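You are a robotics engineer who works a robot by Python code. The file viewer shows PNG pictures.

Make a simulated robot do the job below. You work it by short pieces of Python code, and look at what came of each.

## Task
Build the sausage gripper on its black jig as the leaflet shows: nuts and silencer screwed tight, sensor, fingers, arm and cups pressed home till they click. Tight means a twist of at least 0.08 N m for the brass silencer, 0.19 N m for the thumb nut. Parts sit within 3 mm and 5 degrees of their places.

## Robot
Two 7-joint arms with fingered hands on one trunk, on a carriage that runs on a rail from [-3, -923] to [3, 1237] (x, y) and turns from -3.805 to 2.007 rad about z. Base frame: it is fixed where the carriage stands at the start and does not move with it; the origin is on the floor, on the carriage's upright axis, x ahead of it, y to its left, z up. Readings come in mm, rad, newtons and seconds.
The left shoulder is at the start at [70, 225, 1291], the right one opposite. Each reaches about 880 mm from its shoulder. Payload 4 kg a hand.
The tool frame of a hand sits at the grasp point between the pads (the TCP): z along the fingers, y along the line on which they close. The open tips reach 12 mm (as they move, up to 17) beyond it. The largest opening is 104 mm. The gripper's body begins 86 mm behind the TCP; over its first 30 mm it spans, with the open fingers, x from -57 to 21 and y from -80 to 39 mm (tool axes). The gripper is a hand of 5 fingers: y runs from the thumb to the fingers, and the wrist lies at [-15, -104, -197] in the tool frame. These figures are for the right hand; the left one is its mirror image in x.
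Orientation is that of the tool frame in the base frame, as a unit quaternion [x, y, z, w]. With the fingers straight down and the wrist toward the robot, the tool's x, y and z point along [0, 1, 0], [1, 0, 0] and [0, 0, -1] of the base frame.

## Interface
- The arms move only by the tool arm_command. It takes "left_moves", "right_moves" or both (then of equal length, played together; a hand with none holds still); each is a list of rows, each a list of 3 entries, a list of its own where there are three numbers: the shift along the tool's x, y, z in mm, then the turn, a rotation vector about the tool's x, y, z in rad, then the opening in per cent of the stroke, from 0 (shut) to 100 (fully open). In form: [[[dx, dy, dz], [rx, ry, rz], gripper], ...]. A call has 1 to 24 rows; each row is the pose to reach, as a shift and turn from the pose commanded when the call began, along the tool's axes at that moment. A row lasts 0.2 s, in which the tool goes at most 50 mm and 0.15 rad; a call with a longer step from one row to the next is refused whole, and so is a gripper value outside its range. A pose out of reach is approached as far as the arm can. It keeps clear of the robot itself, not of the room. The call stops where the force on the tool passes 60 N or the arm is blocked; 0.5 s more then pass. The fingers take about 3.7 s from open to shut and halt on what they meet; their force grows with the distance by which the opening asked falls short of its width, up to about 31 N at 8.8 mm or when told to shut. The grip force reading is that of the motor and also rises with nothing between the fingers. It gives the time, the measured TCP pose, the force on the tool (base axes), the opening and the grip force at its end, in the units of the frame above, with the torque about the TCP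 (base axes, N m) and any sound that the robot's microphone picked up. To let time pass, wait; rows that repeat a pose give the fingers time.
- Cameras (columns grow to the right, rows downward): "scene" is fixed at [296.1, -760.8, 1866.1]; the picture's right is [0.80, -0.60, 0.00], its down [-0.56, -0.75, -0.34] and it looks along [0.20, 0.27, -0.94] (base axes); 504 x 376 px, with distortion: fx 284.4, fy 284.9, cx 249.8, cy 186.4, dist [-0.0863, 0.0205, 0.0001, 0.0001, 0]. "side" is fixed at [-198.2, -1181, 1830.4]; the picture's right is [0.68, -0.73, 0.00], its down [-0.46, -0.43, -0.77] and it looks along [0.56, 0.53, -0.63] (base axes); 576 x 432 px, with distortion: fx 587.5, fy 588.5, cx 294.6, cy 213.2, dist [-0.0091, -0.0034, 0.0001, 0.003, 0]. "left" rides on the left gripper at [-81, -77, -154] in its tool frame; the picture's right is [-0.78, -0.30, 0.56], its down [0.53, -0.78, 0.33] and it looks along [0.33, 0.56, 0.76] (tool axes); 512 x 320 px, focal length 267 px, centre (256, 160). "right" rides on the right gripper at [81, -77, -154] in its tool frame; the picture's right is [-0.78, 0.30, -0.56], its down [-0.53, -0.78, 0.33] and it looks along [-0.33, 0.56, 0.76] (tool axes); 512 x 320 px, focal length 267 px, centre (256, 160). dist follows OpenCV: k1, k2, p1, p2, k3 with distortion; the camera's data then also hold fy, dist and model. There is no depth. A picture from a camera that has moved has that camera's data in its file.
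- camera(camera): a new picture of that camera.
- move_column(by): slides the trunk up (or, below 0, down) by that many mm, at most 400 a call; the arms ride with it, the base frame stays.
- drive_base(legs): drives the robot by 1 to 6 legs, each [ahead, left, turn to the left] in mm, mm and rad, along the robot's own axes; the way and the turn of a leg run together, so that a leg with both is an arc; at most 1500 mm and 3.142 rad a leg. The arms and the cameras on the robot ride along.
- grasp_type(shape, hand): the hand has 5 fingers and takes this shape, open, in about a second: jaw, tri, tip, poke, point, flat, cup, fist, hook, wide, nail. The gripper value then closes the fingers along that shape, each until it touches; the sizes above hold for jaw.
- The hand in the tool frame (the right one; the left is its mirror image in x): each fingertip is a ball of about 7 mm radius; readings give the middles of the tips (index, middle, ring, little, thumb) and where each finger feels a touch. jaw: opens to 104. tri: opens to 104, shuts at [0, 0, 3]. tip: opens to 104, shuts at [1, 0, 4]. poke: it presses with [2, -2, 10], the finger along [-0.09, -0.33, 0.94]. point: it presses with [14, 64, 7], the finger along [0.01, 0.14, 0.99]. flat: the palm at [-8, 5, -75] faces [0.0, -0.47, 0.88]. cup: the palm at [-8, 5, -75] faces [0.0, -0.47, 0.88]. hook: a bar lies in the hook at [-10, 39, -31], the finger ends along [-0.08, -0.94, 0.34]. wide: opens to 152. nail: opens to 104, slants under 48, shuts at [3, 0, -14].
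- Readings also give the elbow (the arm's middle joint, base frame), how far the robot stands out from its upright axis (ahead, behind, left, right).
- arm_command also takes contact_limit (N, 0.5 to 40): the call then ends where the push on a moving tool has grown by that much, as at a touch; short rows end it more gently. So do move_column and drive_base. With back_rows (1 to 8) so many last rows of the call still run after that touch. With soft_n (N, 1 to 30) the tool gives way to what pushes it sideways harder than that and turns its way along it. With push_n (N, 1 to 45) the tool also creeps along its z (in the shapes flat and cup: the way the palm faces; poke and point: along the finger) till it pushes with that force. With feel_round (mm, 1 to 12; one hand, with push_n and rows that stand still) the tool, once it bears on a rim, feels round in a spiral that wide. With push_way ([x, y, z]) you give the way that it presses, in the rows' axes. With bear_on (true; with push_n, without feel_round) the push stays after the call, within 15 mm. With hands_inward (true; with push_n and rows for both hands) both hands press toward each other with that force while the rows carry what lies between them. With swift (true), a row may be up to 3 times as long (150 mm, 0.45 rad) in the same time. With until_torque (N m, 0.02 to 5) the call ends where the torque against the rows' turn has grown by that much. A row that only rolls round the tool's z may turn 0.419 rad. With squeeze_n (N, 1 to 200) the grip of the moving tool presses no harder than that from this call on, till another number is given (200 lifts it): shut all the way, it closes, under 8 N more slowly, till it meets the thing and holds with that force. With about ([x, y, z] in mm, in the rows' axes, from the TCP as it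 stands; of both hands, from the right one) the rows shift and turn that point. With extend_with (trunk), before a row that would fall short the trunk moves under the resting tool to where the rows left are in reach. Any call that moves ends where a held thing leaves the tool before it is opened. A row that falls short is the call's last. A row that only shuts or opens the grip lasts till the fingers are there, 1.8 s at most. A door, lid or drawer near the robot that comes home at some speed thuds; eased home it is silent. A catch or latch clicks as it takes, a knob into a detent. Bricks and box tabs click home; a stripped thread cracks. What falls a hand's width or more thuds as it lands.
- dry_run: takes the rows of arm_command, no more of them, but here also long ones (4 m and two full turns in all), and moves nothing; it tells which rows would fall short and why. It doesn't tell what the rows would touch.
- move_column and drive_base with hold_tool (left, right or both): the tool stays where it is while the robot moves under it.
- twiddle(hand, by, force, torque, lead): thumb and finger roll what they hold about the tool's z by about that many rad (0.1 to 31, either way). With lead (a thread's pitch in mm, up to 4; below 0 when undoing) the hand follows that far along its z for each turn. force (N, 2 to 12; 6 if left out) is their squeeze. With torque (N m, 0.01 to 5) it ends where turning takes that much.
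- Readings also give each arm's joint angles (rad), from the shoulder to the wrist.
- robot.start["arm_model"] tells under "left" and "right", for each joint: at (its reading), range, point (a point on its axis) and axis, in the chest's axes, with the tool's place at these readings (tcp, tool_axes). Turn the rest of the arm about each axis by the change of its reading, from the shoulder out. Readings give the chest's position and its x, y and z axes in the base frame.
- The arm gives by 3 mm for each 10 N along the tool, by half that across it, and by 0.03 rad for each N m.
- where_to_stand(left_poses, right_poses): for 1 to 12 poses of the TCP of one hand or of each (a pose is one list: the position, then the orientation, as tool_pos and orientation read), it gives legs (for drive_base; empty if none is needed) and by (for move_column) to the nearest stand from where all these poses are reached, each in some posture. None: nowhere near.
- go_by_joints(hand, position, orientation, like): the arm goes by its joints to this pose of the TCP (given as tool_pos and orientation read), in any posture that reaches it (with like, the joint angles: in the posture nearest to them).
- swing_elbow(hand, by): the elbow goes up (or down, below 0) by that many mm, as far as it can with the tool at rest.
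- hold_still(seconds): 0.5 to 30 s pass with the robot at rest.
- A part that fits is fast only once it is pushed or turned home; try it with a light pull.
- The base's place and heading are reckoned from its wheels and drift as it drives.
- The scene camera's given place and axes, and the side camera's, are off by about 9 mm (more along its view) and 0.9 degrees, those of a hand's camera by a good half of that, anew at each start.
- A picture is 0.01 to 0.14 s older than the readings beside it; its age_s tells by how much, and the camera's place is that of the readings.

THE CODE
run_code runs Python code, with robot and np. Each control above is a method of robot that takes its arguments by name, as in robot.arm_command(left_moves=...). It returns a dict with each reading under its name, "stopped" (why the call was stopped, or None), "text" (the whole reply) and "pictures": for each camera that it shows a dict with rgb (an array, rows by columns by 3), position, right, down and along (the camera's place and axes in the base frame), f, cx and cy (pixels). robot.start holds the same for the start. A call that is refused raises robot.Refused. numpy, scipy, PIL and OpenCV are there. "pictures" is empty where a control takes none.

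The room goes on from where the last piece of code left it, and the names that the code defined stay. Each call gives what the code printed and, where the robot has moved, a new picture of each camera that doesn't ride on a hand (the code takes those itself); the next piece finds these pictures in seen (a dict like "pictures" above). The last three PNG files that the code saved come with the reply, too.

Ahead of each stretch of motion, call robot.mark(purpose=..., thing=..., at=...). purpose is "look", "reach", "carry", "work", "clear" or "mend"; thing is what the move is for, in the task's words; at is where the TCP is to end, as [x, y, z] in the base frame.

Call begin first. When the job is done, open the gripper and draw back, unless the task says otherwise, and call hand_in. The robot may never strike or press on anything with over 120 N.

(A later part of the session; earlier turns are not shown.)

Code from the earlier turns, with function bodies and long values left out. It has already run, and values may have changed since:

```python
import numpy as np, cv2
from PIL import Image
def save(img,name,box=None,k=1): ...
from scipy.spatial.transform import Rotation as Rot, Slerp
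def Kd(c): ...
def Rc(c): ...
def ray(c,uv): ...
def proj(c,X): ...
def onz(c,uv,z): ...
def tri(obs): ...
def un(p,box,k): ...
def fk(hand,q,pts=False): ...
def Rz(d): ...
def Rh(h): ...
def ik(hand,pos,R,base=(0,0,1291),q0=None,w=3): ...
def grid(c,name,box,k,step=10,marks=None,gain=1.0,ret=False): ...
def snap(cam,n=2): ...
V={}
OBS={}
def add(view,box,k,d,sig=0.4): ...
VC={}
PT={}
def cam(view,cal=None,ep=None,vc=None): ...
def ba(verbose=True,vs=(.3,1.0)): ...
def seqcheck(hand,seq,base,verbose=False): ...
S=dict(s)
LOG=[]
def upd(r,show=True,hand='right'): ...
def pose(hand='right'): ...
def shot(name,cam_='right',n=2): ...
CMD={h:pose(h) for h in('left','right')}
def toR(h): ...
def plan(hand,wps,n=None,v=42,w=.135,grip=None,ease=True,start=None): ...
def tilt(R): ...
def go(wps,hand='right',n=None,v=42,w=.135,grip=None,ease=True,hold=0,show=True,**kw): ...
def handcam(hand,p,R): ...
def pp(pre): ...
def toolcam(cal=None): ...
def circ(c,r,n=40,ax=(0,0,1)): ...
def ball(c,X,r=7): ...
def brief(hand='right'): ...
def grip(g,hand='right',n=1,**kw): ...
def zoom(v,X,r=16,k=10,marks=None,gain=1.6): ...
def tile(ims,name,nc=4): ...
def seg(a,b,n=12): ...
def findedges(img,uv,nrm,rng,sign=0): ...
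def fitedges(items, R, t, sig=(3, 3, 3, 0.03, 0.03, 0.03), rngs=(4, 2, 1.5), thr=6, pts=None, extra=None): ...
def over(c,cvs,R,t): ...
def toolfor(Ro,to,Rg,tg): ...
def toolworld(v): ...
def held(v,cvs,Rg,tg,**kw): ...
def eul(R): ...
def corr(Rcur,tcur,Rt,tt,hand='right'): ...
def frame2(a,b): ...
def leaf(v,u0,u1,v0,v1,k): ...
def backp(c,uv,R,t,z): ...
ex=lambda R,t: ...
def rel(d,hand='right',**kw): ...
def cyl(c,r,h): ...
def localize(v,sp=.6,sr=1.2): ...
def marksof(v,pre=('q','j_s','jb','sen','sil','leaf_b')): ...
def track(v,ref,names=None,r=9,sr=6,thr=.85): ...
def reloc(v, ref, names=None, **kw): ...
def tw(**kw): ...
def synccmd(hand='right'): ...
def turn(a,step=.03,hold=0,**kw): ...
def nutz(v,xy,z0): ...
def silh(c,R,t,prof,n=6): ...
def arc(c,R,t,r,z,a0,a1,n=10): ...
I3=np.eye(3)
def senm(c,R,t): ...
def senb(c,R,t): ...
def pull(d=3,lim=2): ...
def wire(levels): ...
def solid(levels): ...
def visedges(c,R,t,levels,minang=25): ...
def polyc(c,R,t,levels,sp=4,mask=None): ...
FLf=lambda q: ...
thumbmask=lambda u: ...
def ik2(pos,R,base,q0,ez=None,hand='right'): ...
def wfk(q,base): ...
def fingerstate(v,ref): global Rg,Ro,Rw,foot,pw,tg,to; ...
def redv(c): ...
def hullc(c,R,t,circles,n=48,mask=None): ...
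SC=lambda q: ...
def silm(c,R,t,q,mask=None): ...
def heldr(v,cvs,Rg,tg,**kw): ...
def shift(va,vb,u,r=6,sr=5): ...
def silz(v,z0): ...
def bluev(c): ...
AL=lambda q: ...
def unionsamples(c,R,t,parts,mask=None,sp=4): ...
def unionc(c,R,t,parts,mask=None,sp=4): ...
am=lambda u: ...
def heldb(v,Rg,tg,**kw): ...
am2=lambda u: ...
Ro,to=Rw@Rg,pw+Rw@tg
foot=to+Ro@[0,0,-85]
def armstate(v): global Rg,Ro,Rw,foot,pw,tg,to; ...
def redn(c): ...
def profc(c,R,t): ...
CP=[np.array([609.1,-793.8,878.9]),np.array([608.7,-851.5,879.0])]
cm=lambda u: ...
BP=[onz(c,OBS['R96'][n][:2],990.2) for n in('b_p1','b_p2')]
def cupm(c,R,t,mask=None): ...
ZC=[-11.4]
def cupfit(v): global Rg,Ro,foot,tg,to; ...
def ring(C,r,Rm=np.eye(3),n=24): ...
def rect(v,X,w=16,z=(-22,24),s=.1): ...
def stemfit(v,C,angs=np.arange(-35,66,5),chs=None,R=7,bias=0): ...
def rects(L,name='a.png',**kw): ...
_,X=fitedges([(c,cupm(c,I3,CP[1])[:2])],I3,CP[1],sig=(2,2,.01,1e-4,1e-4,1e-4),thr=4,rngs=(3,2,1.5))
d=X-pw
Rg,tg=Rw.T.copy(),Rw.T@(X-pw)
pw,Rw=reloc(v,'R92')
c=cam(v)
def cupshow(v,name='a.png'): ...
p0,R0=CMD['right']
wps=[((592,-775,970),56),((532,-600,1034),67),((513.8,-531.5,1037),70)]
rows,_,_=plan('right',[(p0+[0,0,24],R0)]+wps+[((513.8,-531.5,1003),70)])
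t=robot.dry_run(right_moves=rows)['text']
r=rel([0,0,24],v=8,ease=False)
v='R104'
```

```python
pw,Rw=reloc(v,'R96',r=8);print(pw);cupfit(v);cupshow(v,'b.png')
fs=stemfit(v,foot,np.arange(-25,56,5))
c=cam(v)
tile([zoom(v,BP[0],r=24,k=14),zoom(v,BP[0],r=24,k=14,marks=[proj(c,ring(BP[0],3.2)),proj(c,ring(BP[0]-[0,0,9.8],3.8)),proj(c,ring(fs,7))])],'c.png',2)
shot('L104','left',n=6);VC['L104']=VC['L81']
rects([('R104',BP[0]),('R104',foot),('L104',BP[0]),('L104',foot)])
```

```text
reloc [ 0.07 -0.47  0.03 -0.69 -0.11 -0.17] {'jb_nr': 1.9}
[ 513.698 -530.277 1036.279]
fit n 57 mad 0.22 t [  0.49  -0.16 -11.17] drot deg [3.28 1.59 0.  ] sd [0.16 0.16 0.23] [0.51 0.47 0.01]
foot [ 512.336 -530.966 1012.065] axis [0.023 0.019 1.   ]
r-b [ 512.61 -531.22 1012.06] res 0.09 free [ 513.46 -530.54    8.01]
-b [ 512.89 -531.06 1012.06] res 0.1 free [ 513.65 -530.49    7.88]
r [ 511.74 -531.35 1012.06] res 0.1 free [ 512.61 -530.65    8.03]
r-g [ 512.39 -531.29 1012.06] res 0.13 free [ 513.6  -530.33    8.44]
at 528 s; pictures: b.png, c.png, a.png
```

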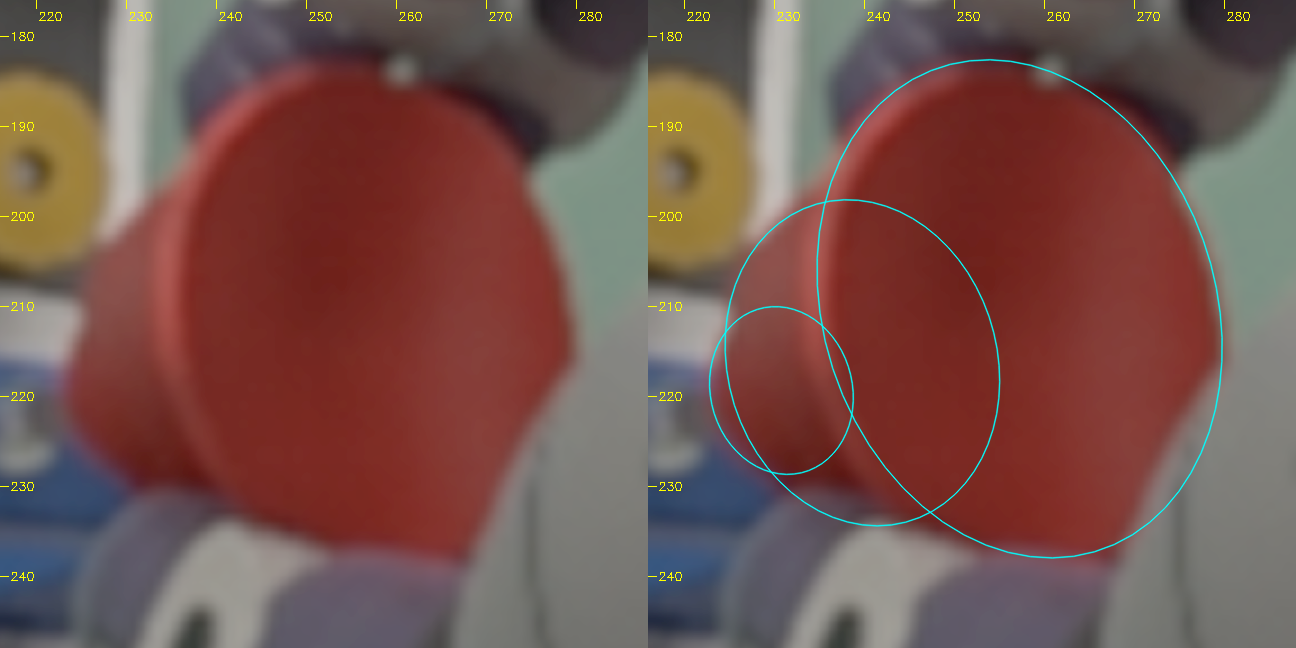

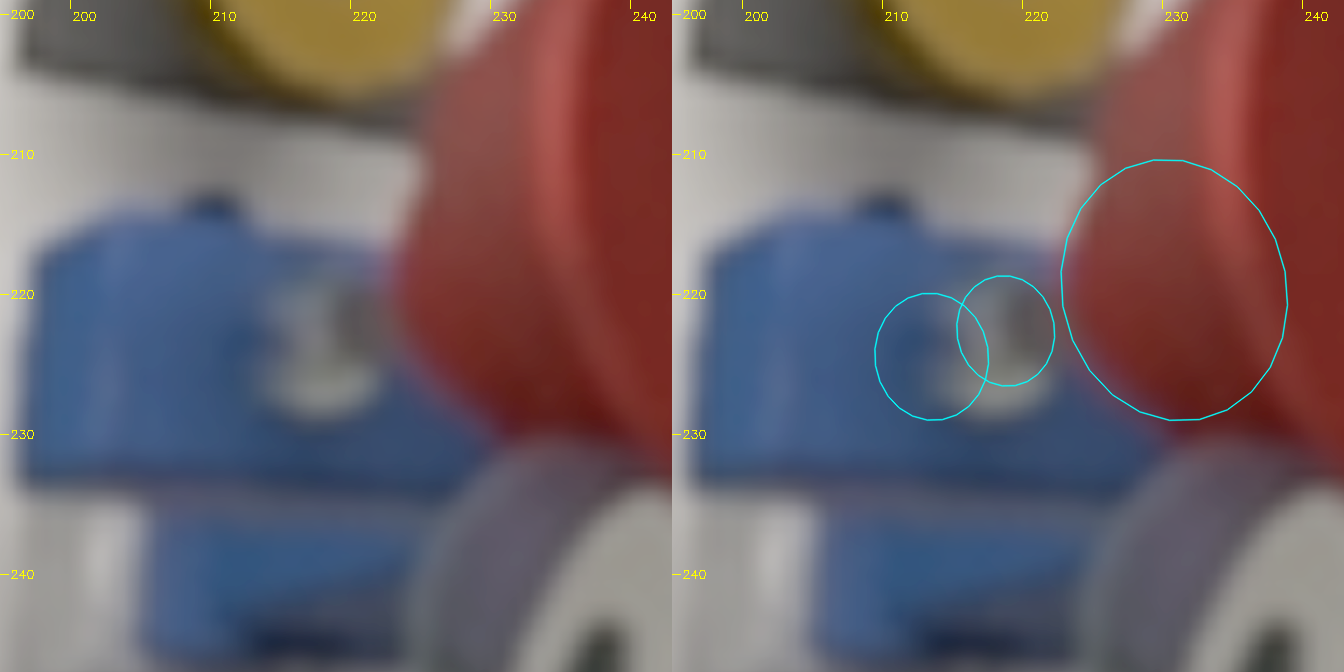

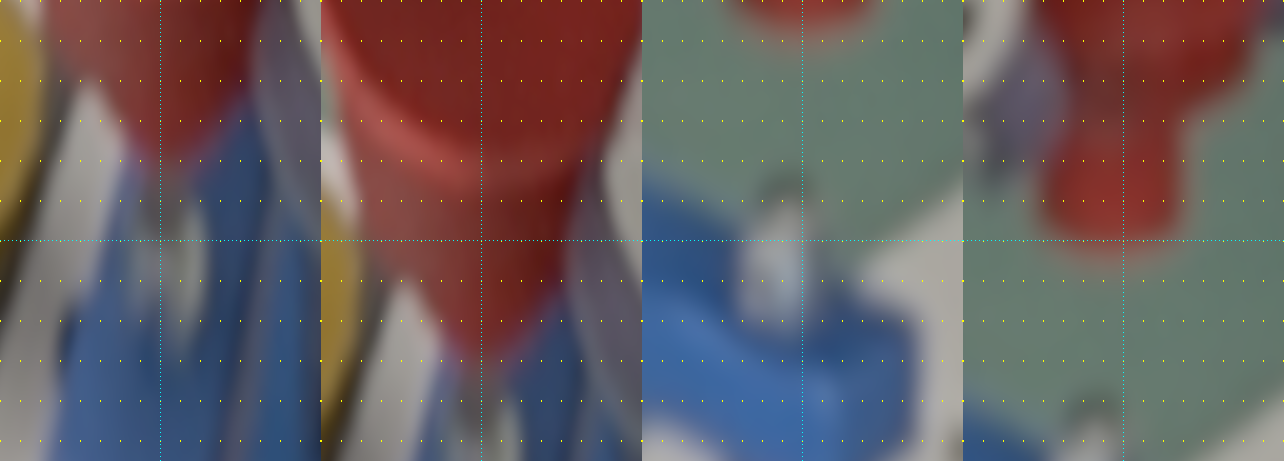

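```python
c=cam('R104');OBS.setdefault('R104',{})
for n,(u,z) in {'k_nut':((659,586),PT['n2_top'][2]),'k_s1':((471,846),PT['jb_nr'][2]),'k_s2':((547,354),PT['jb_nr'][2]),'k_c':((440,877),PT['jb_nr'][2]),'k_w2':((915,288),1061),'k_w1':((910,192),1061),'k_bar':((592,700),970.5),'k_pl':((682,881),PT['q_br'][2]),'k_nut1':((680,305),PT['n2_top'][2])}.items():
    u=(np.array(u)+.5)/3-.5;PT[n]=np.ravel(onz(c,u,z));OBS['R104'][n]=(*u,.4)
Dr=Rot.from_rotvec(np.cross(Ro[:,2],[0,0,1])*.8).as_matrix()
p,R=corr(I3,foot,Dr,BP[0]+[0,0,3.0]);go([(p,R)],v=7)
v='R105';shot(v,n=6);pw,Rw=reloc(v,'R104',r=8);print(pw);cupfit(v);cupshow(v,'b.png')
fs=stemfit(v,foot,np.arange(-25,56,5))
shot('L105','left',n=6);VC['L105']=VC['L81']
for vv,X,zz in(('L105',BP[0],(7,12)),('L100',BP[1],(-5,0)),('L99',BP[1],(5,10))):
    im,a,b,e=rect(vv,X);red=(im[...,0]-im[...,1])[(b>zz[0])&(b<zz[1])].mean(0);g=np.gradient(red);print(vv,'stem',a[np.argmax(g)],a[np.argmin(g)],e)
rects([('R104',BP[0]),('R105',BP[0]),('L104',BP[0]),('L105',BP[0])])
```

```text
t 529.4 pos [ 513.  -532.1 1016.7] hd 69.84 [ 0.86 -1.08] F [-0.1, -0.3, -0.5] M [0.01, 0.0, -0.04] open 21.5 gf 12.1 stop  {'touch': [[6.8, 12.5, 2.8], [-6.6, 12.0, 3.4], None, None, [1.0, -16.7, 2.7]]}
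reloc [ 0.03 -0.07 -0.05 -1.06 -0.18 -0.03] {'k_s1': 0.2, 'k_s2': 0.1, 'k_c': 0.4, 'k_w2': 0.1, 'k_w1': 0.1, 'k_bar': 1.5, 'k_pl': 1.3}
[ 514.681 -529.545 1016.66 ]
fit n 55 mad 0.27 t [  0.8   -0.07 -11.24] drot deg [0.71 1.3  0.  ] sd [0.15 0.17 0.23] [0.56 0.43 0.01]
foot [ 512.524 -529.948  992.513] axis [0.033 0.013 0.999]
r-b [ 513.06 -529.91  992.51] res 0.12 free [ 513.95 -529.23    8.04]
-b [ 513.53 -529.81  992.51] res 0.21 free [ 513.58 -529.78    7.09]
r [ 512.77 -530.16  992.51] res 0.14 free [ 513.27 -529.79    7.57]
r-g [ 512.9  -530.04  992.51] res 0.11 free [ 513.68 -529.44    7.91]
L105 stem -8.100000000000028 6.299999999999919 [-0.77  -0.638  0.   ]
L100 stem -8.700000000000026 5.89999999999992 [-0.68  -0.733  0.   ]
L99 stem -8.300000000000027 6.099999999999923 [-0.68  -0.734  0.   ]
at 529 s; pictures: scene, side, b.png, a.png
```

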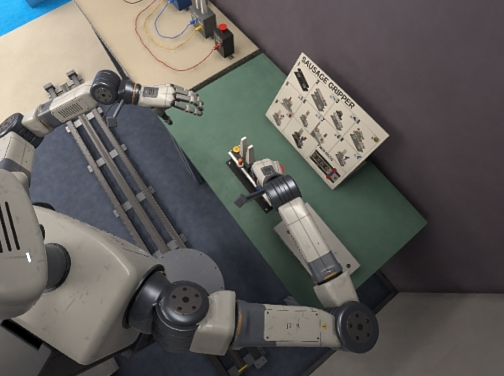

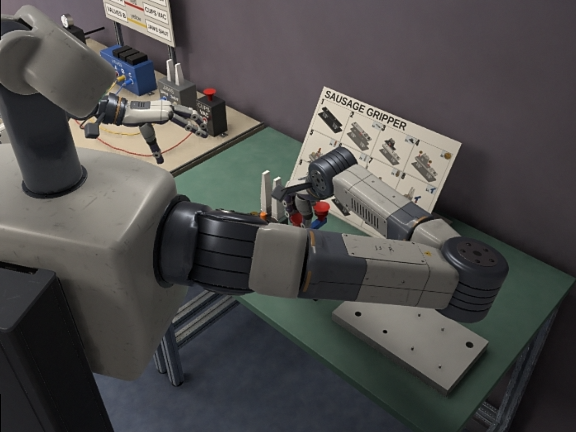

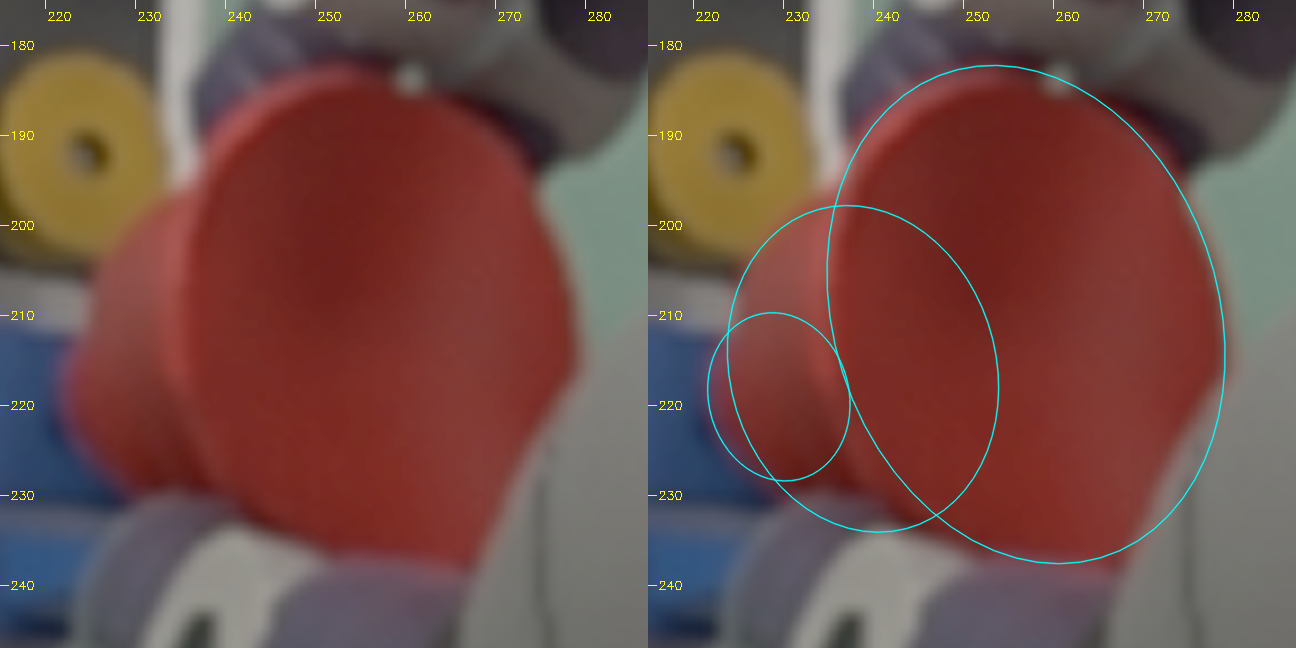

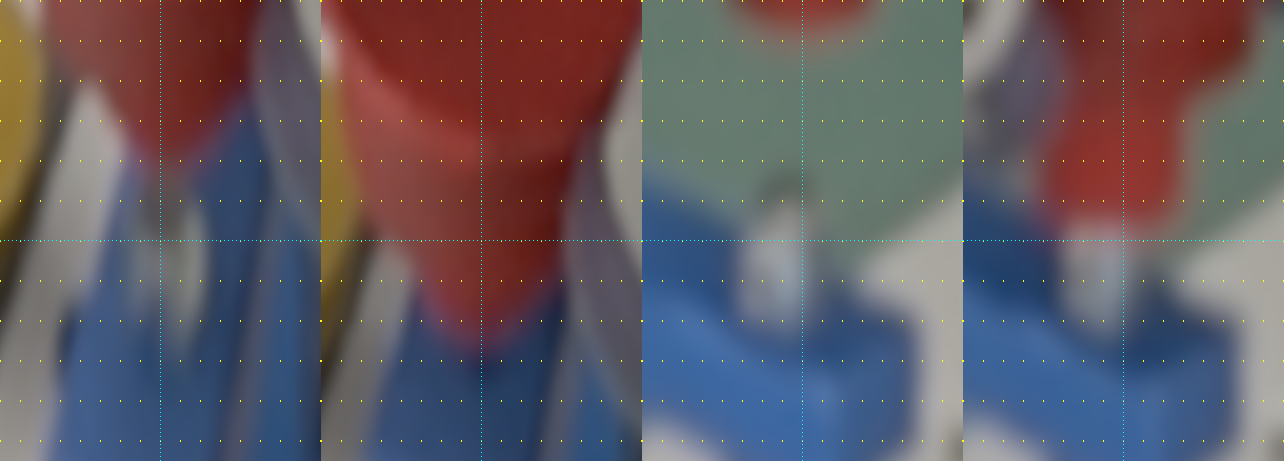

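```python
robot.mark(purpose='work',thing='second cup',at=[513.5,-532,1005])
p0,R0=CMD['right']
r=go([(p0+[.5,0,-.8],R0),(p0+[.5,0,-17],R0)],v=1.5,ease=False,contact_limit=4)
print(r['stopped'],LOG[-1].get('heard'))
```

```text
t 532.3 pos [ 513.7 -531.4 1005.1] hd 69.86 [ 0.74 -1.06] F [1.6, 1.8, 0.6] M [-0.07, 0.0, -0.01] open 21.2 gf 12.5 stop stopped in row 12 (right hand): the force on the tool changed by as much as was asked {'touch': [[6.9, 13.3, 2.5], [-6.4, 13.0, 3.8], None, None, [0.7, -15.9, 1.8]], 'heard': 'snap'}
stopped in row 12 (right hand): the force on the tool changed by as much as was asked; the commanded pose now lies on the row's line, as far along as the tool got snap
at 532 s; pictures: scene, side
```

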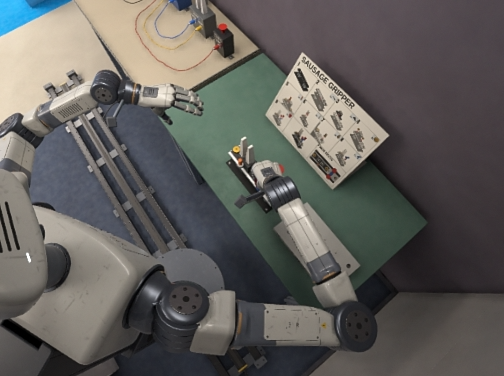

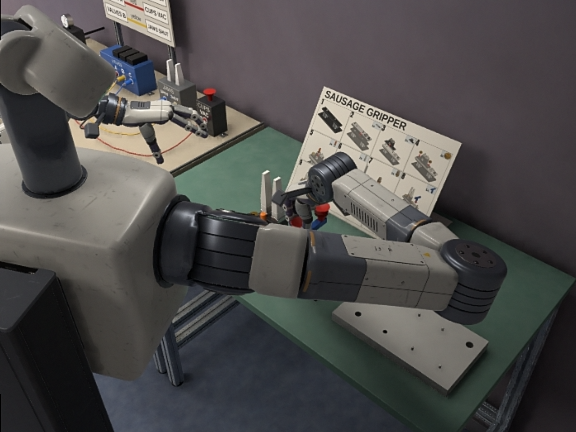

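```python
pull(4,2.5)
shot('L106','left',n=4);VC['L106']=VC['L81']
rects([('L105',BP[0]),('L106',BP[0]),('L106',BP[1])])
p0,R0=CMD['right']
rows,_,_=plan('right',[(p0+[0,0,34],R0),((535,-590,1075),65),((560,-680,1110),60)],grip=100);print(robot.dry_run(right_moves=rows)['text'])
```

```text
t 533.9 pos [ 513.6 -531.3 1005.2] hd 69.86 [ 0.74 -1.06] F [-0.2, -0.8, -1.6] M [-0.06, 0.07, 0.03] open 21.7 gf 12.3 stop stopped in row 5 (right hand): the force on the tool changed by as much as was asked {'touch': [[7.2, 13.4, 3.4], [-7.9, 12.5, 5.0], None, None, [1.0, -15.6, 1.5]]}
rose 0.1
every row is in reach
right fingertips at the last pose, as now bent (base frame): [[562.0, -660.0, 1107.0], [577.0, -670.0, 1106.0], [580.0, -697.0, 1177.0], [589.0, -704.0, 1182.0], [549.0, -698.0, 1108.0]]
at 534 s; pictures: scene, side, a.png
```

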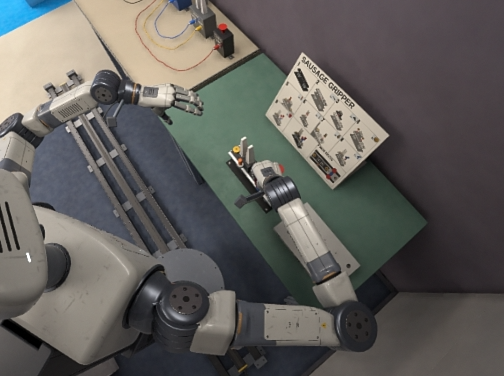

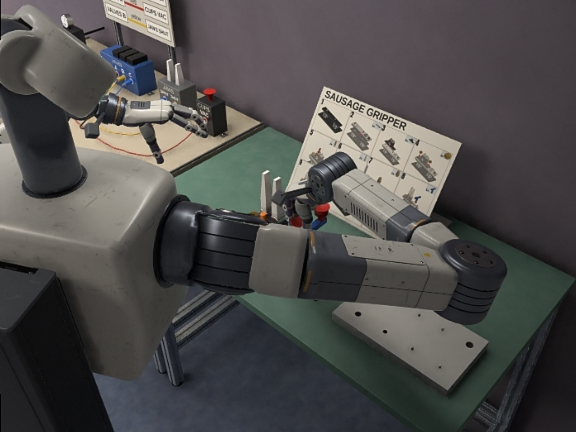

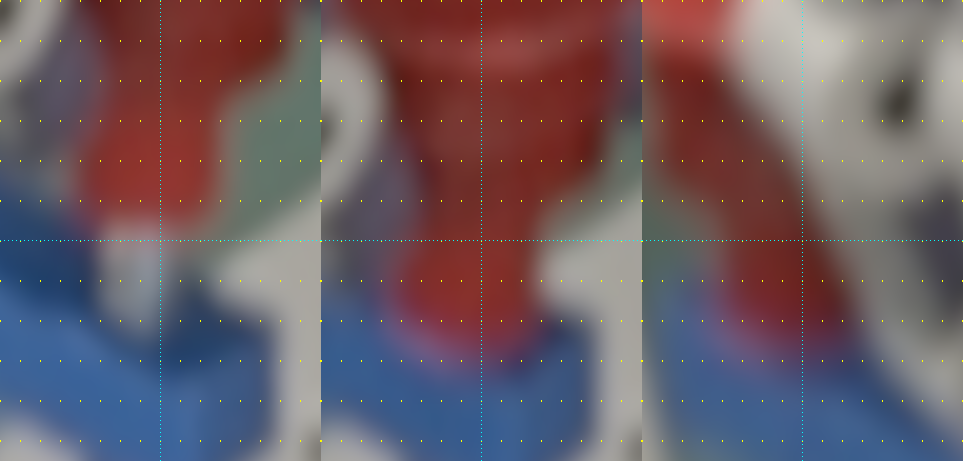

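```python
robot.mark(purpose='clear',thing='second cup',at=[570,-690,1100])
grip(50)
rel([0,0,36],v=18,ease=False)
go([((535,-590,1075),65),((570,-690,1100),58)],v=26,grip=100)
shot('R107',n=6);shot('L107','left',n=6);shot('scene107','scene',n=6);shot('side107','side',n=6)
Image.fromarray(V['R107']['rgb'].astype(np.uint8)).resize((1536,960),Image.LANCZOS).save('a.png')
grid(V['L107'],'b.png',(300,20,512,320),4,step=0,gain=1.3)
tile([grid(V['scene107'],'',(205,115,315,225),7,step=0,gain=1.3,ret=True),grid(V['side107'],'',(330,150,440,260),7,step=0,gain=1.1,ret=True)],'c.png',2)
```

```text
t 535.4 pos [ 513.5 -531.3 1004.5] hd 69.86 [ 0.85 -1.08] F [0.1, 0.5, -0.1] M [-0.01, -0.02, 0.0] open 51.7 gf 0.1 stop  {'mean force': [-0.27, 0.12, -0.16]}
tips [[9.4, 32.5, 4.0], [-8.5, 32.8, 4.3], [-25.0, -7.1, -56.1], [-35.5, -8.6, -61.8], [0.1, -33.7, 2.1]]
t 536.2 pos [ 513.9 -531.7 1042.4] hd 69.86 [ 0.83 -1.2 ] F [0.9, -0.7, 0.1] M [0.01, 0.02, 0.01] open 51.7 gf 0.0 stop  {}
t 538.3 pos [ 569.6 -689.8 1100.1] hd 58.09 [ 0.08 -0.14] F [0.3, -1.0, 0.8] M [-0.02, -0.01, 0.01] open 97.5 gf 0.1 stop  {}
at 541 s; pictures: scene, side, a.png, b.png, c.png
```

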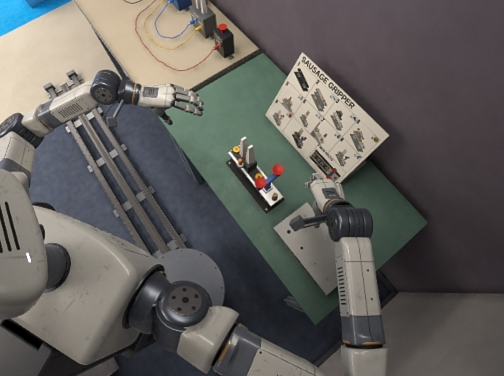

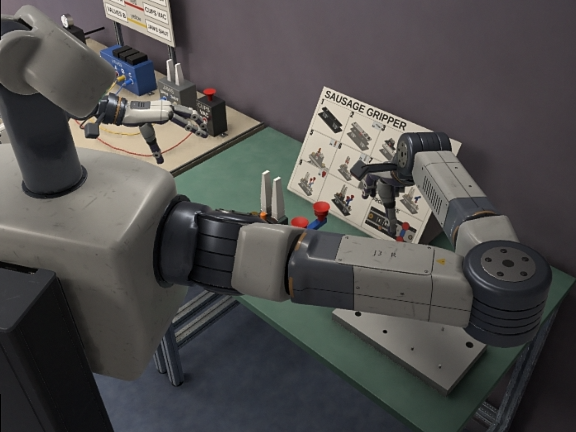

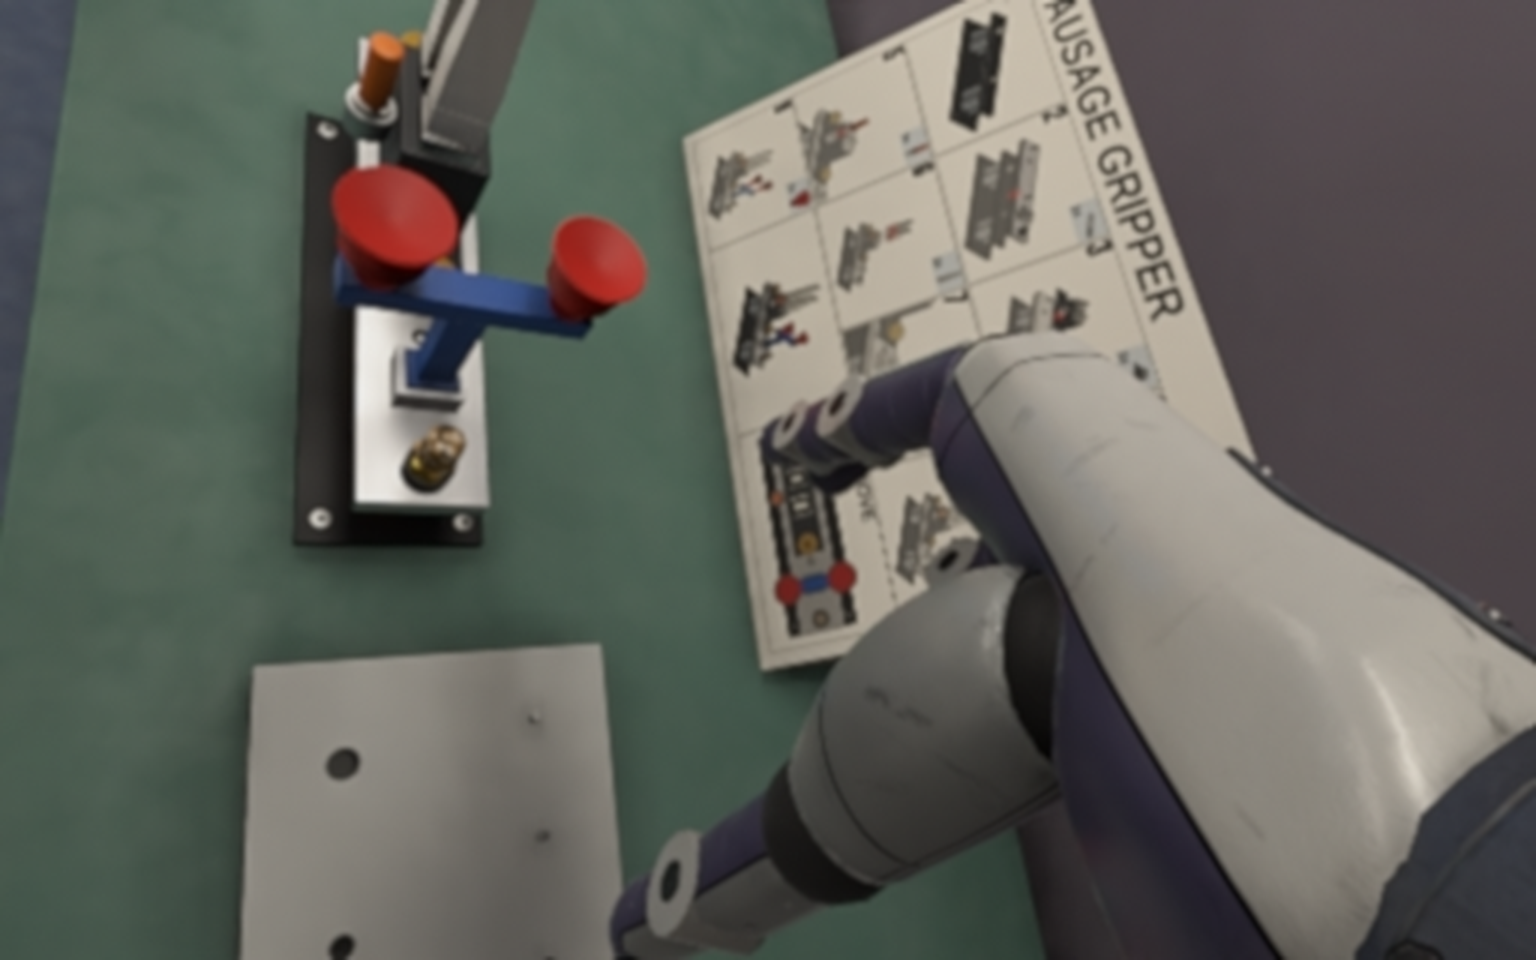

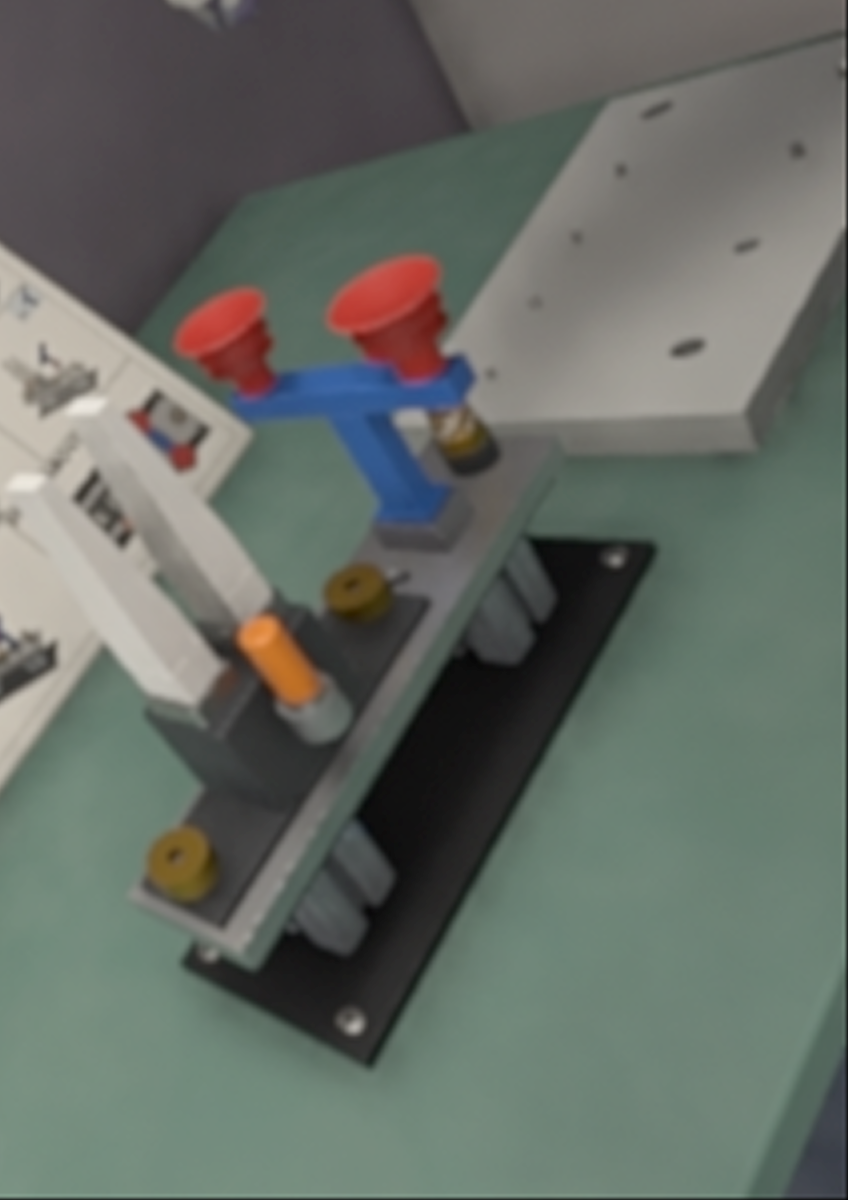

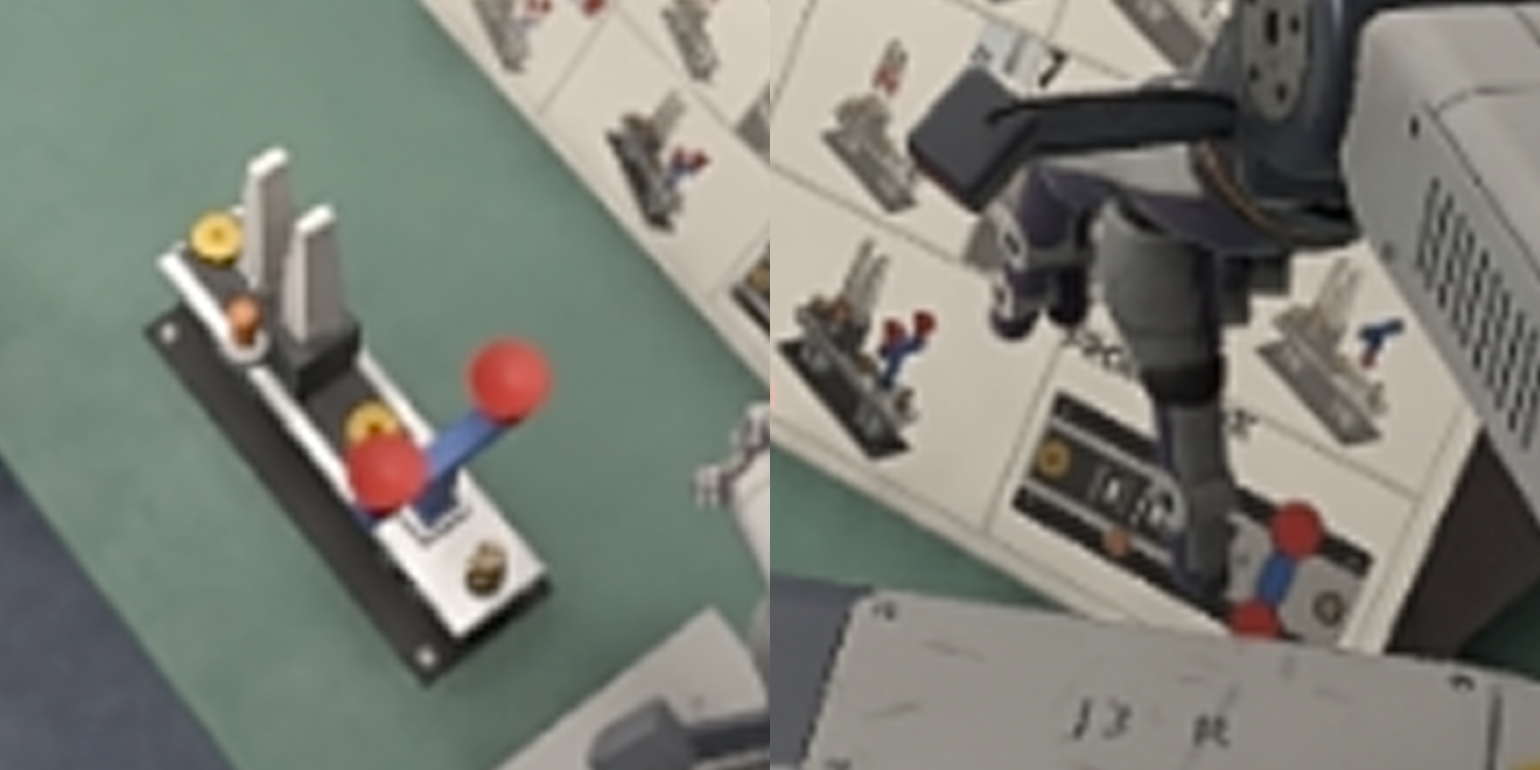

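```python
VC['L107']=VC['L81'];VC['R107']=np.array([0,-.6,0,-.8,0,0.])
cl,cr=cam('L107'),cam('R107')
ims=[]
for i in (0,1):
    X0=BP[i]+[0,0,25.6]
    Rc,Xc=fitedges([(cl,cupm(cl,I3,X0)[:1]),(cr,cupm(cr,I3,X0)[:2])],I3,X0,sig=(3,3,3,.1,.1,1e-4),thr=4,rngs=(3,2,1.5))
    print('cup',i,'off',(Xc-X0).round(1),'tilt',np.degrees(np.arccos(Rc[2,2])).round(1))
a,b=V['L91']['rgb'].astype(np.float32),V['L107']['rgb'].astype(np.float32)
for n,(u,w) in {'jig screw':(387,275),'left nut':(345,235),'plate corner':(361,258),'sensor':(366,180),'finger1':(307,141),'finger2':(321,122),'right nut':(389,168),'arm foot':(403,146)}.items():
    T=cv2.cvtColor(a[w-9:w+10,u-9:u+10],cv2.COLOR_RGB2GRAY);I=cv2.cvtColor(b[w-9:w+10,u-9:u+10],cv2.COLOR_RGB2GRAY)
    cc,M=cv2.findTransformECC(T,I,np.eye(2,3,dtype=np.float32),cv2.MOTION_TRANSLATION);print(n,M[:,2].round(2),round(cc,2))
print([(l['time'],l['heard']) for l in LOG if l.get('heard')])
tile([np.array(Image.fromarray(p.astype(np.uint8)).resize((1008,752),Image.LANCZOS)) for p in (robot.start['pictures']['scene']['rgb'],V['scene107']['rgb'])],'a.png',2)
```

```text
fit n 94 mad 0.23 t [ 515.07 -532.71 1018.48] drot deg [ 2.38 -3.61 -0.  ] sd [0.18 0.2  0.21] [0.68 0.95 0.01]
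cup 0 off [ 1.9 -2.8  2.7] tilt 4.3
Traceback (most recent call last):
  File "code137", line 6, in <module>
    Rc,Xc=fitedges([(cl,cupm(cl,I3,X0)[:1]),(cr,cupm(cr,I3,X0)[:2])],I3,X0,sig=(3,3,3,.1,.1,1e-4),thr=4,rngs=(3,2,1.5))
          ~~~~~~~~^^^^^^^^^^^^^^^^^^^^^^^^^^^^^^^^^^^^^^^^^^^^^^^^^^^^^^^^^^^^^^^^^^^^^^^^^^^^^^^^^^^^^^^^^^^^^^^^^^^^^
  File "code18", line 21, in fitedges
    uv=[proj(c,T(x,cu)) for cu in cvs];tg=np.vstack([np.gradient(u,axis=0) for u in uv]);uv=np.vstack(uv);X=np.vstack(cvs)
        ~~~~^^^^^^^^^^^
  File "code2", line 15, in proj
    Xc=(X-c['position'])@Rc(c)
                         ~~^^^
TypeError: 'numpy.ndarray' object is not callable
at 541 s; pictures: none, as the robot has not moved
```

```python
def Rc(c): return np.array([c['right'],c['down'],c['along']],float).T
for ref in ('R92','R96','R91','R90'):
    if ref in OBS:
        try: print(ref);reloc('R107',ref,r=8)
        except Exception as e: print(e)
VC['R107']=np.array([0,-.6,0,-.8,0,0.]);cl,cr=cam('L107'),cam('R107')
mk=lambda c:[proj(c,ring(BP[i]+[0,0,z],r,I3,48)) for i in(0,1) for z,r in((25.6,18.3),(-9.8,7))]+[proj(c,PT[n]) for n in PT if n[0] in 'jq' or n in('leaf_bl','leaf_br','t_h1','t_h2','t_fl')]
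grid(cr,'a.png',(85,20,265,230),6,marks=mk(cr),gain=1.3)
grid(cl,'b.png',(335,75,425,130),14,marks=mk(cl),gain=1.3)
```

```text
R92
reloc [-0.55 -0.32 -0.54 -0.69  1.42  0.45] {'t_h1': 0.2, 't_fl': 0.3, 'leaf_br': 1.7, 'j_s_nr': 0.2}
R96
reloc [-0.85 -0.19 -0.26 -0.43  1.17 -0.28] {'jb_nr': 0.1, 'q_br': 0.9, 'q_bl': 0.6, 'leaf_bl': 0.2}
R91
reloc [-0.79 -0.13 -0.15 -0.21  0.93  0.72] {'j_s_nr': 0.3, 'jb_nr': 0.2, 'q_br': 0.5, 'q_bl': 1.0, 'sn_top': 0.4, 'jb_nl': 0.0, 'j_s_nl': 0.1, 'w2_no': 0.2}
at 541 s; pictures: a.png, b.png
```

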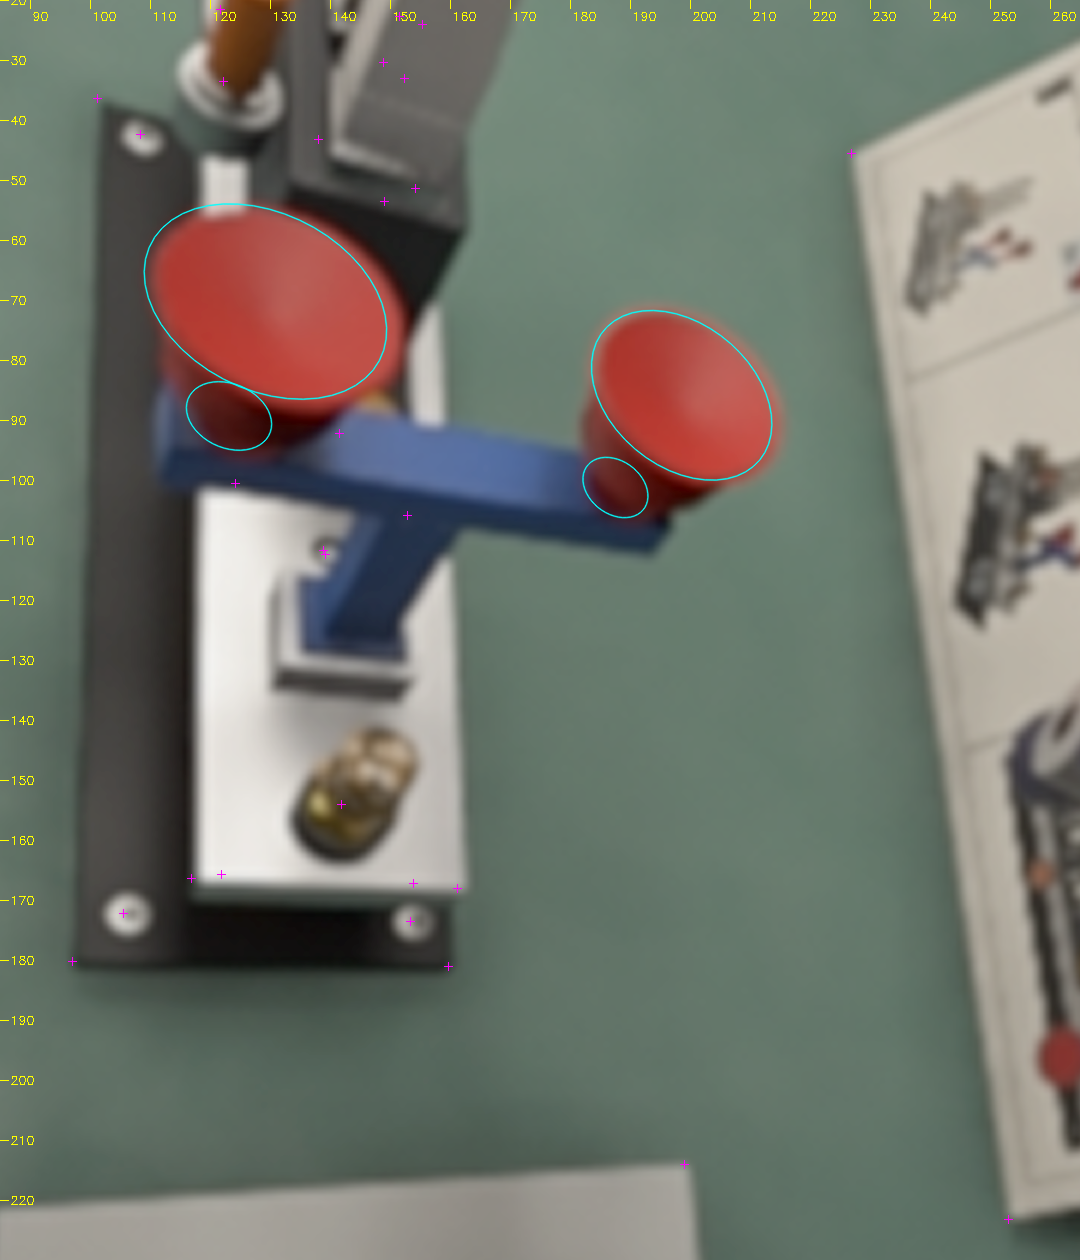

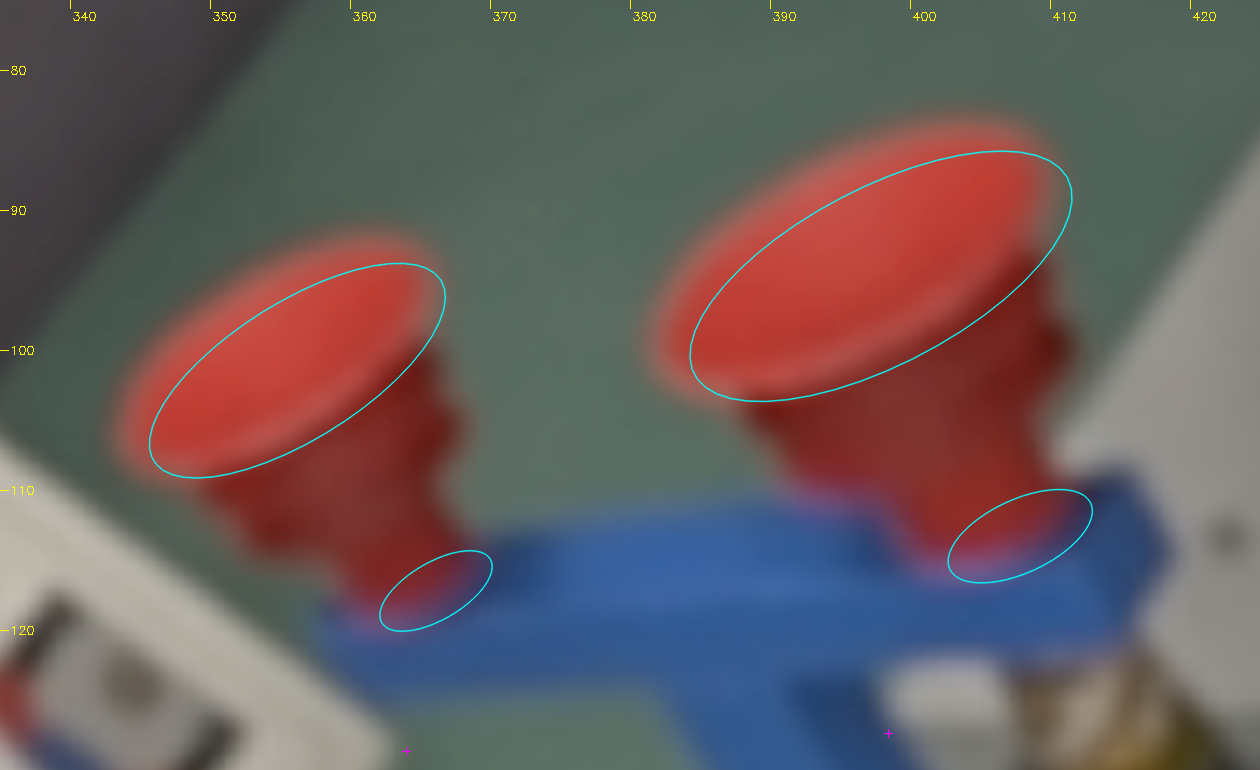

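```python
reloc('R107','R91',r=8);cr=cam('R107')
for i in (0,1):
    X0=BP[i]+[0,0,25.6]
    _,Xq=fitedges([(cr,cupm(cr,I3,X0)[:2])],I3,X0,sig=(3,3,.5,1e-3,1e-3,1e-4),thr=4,rngs=(3,2,1.5));print('cup',i,'rim off',(Xq-X0).round(1))
a,b=V['L91']['rgb'].astype(np.float32),V['L107']['rgb'].astype(np.float32)
for n,(u,w) in {'jig screw':(387,275),'left nut':(345,235),'plate corner':(361,258),'sensor':(366,180),'finger1':(307,141),'finger2':(321,122),'right nut':(389,168),'arm foot':(403,146)}.items():
    T_=cv2.cvtColor(a[w-9:w+10,u-9:u+10],cv2.COLOR_RGB2GRAY);I_=cv2.cvtColor(b[w-9:w+10,u-9:u+10],cv2.COLOR_RGB2GRAY)
    try:
        cc,M_=cv2.findTransformECC(T_,I_,np.eye(2,3,dtype=np.float32),cv2.MOTION_TRANSLATION);print(n,M_[:,2].round(2),round(cc,2))
    except Exception as e: print(n,'fail')
print([(l['time'],l['heard']) for l in LOG if l.get('heard')])
tile([np.array(Image.fromarray(p_.astype(np.uint8)).resize((1008,752),Image.LANCZOS)) for p_ in (robot.start['pictures']['scene']['rgb'],V['scene107']['rgb'])],'a.png',2)
```

```text
reloc [-0.79 -0.13 -0.15 -0.21  0.93  0.72] {'j_s_nr': 0.3, 'jb_nr': 0.2, 'q_br': 0.5, 'q_bl': 1.0, 'sn_top': 0.4, 'jb_nl': 0.0, 'j_s_nl': 0.1, 'w2_no': 0.2}
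fit n 59 mad 0.78 t [ 513.16 -530.51 1016.22] drot deg [ 0.01 -0.   -0.  ] sd [0.16 0.41 0.49] [0.06 0.06 0.01]
cup 0 rim off [-0.  -0.6  0.4]
fit n 59 mad 0.18 t [ 585.98 -529.45 1016.15] drot deg [ 0.01 -0.01 -0.  ] sd [0.29 0.4  0.46] [0.06 0.06 0.01]
cup 1 rim off [-0.   0.   0.4]
jig screw [0.12 0.07] 0.99
left nut [0.11 0.2 ] 0.99
plate corner [0.23 0.1 ] 1.0
sensor [-0.14 -0.01] 1.0
finger1 [0.08 0.23] 0.94
finger2 [-0.5   0.15] 0.89
right nut [-0.21  0.03] 0.98
arm foot [-1.94  1.33] 0.55
[(324.9, 'snap'), (346.8, 'snap'), (364.3, 'snap'), (492.3, 'snap'), (514.6, 'snap'), (532.3, 'snap')]
at 541 s; pictures: none, as the robot has not moved
```

```python
tile([grid(V[k],'',(370,105,440,175),7,gain=1.3,ret=True) for k in ('L91','L95','L107')],'cmp_arm.png',3)
tile([np.array(Image.fromarray(p_.astype(np.uint8)).resize((1008,752),Image.LANCZOS)) for p_ in (robot.start['pictures']['scene']['rgb'],V['scene107']['rgb'])],'cmp_room.png',2)
```

```text
at 541 s; pictures: cmp_arm.png
```

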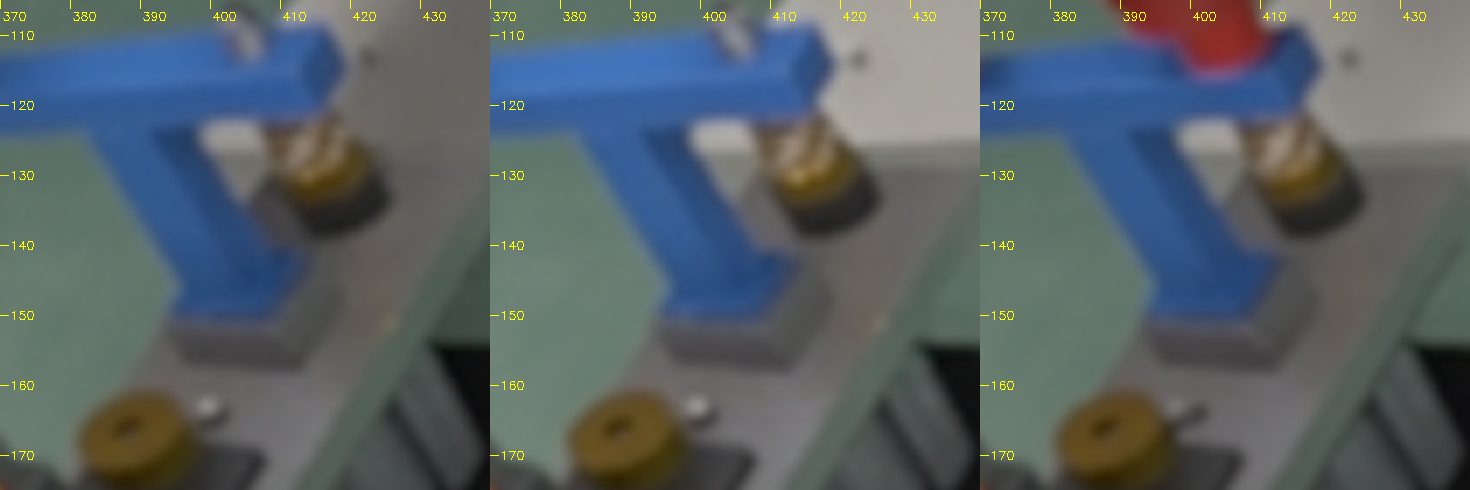

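```python
tile([np.array(Image.fromarray(p_.astype(np.uint8)).resize((720,540),Image.LANCZOS)) for p_ in (robot.start['pictures']['scene']['rgb'],V['scene107']['rgb'],robot.start['pictures']['side']['rgb'],V['side107']['rgb'])],'cmp_room2.png',2)
```

```text
at 541 s; pictures: cmp_room2.png
```

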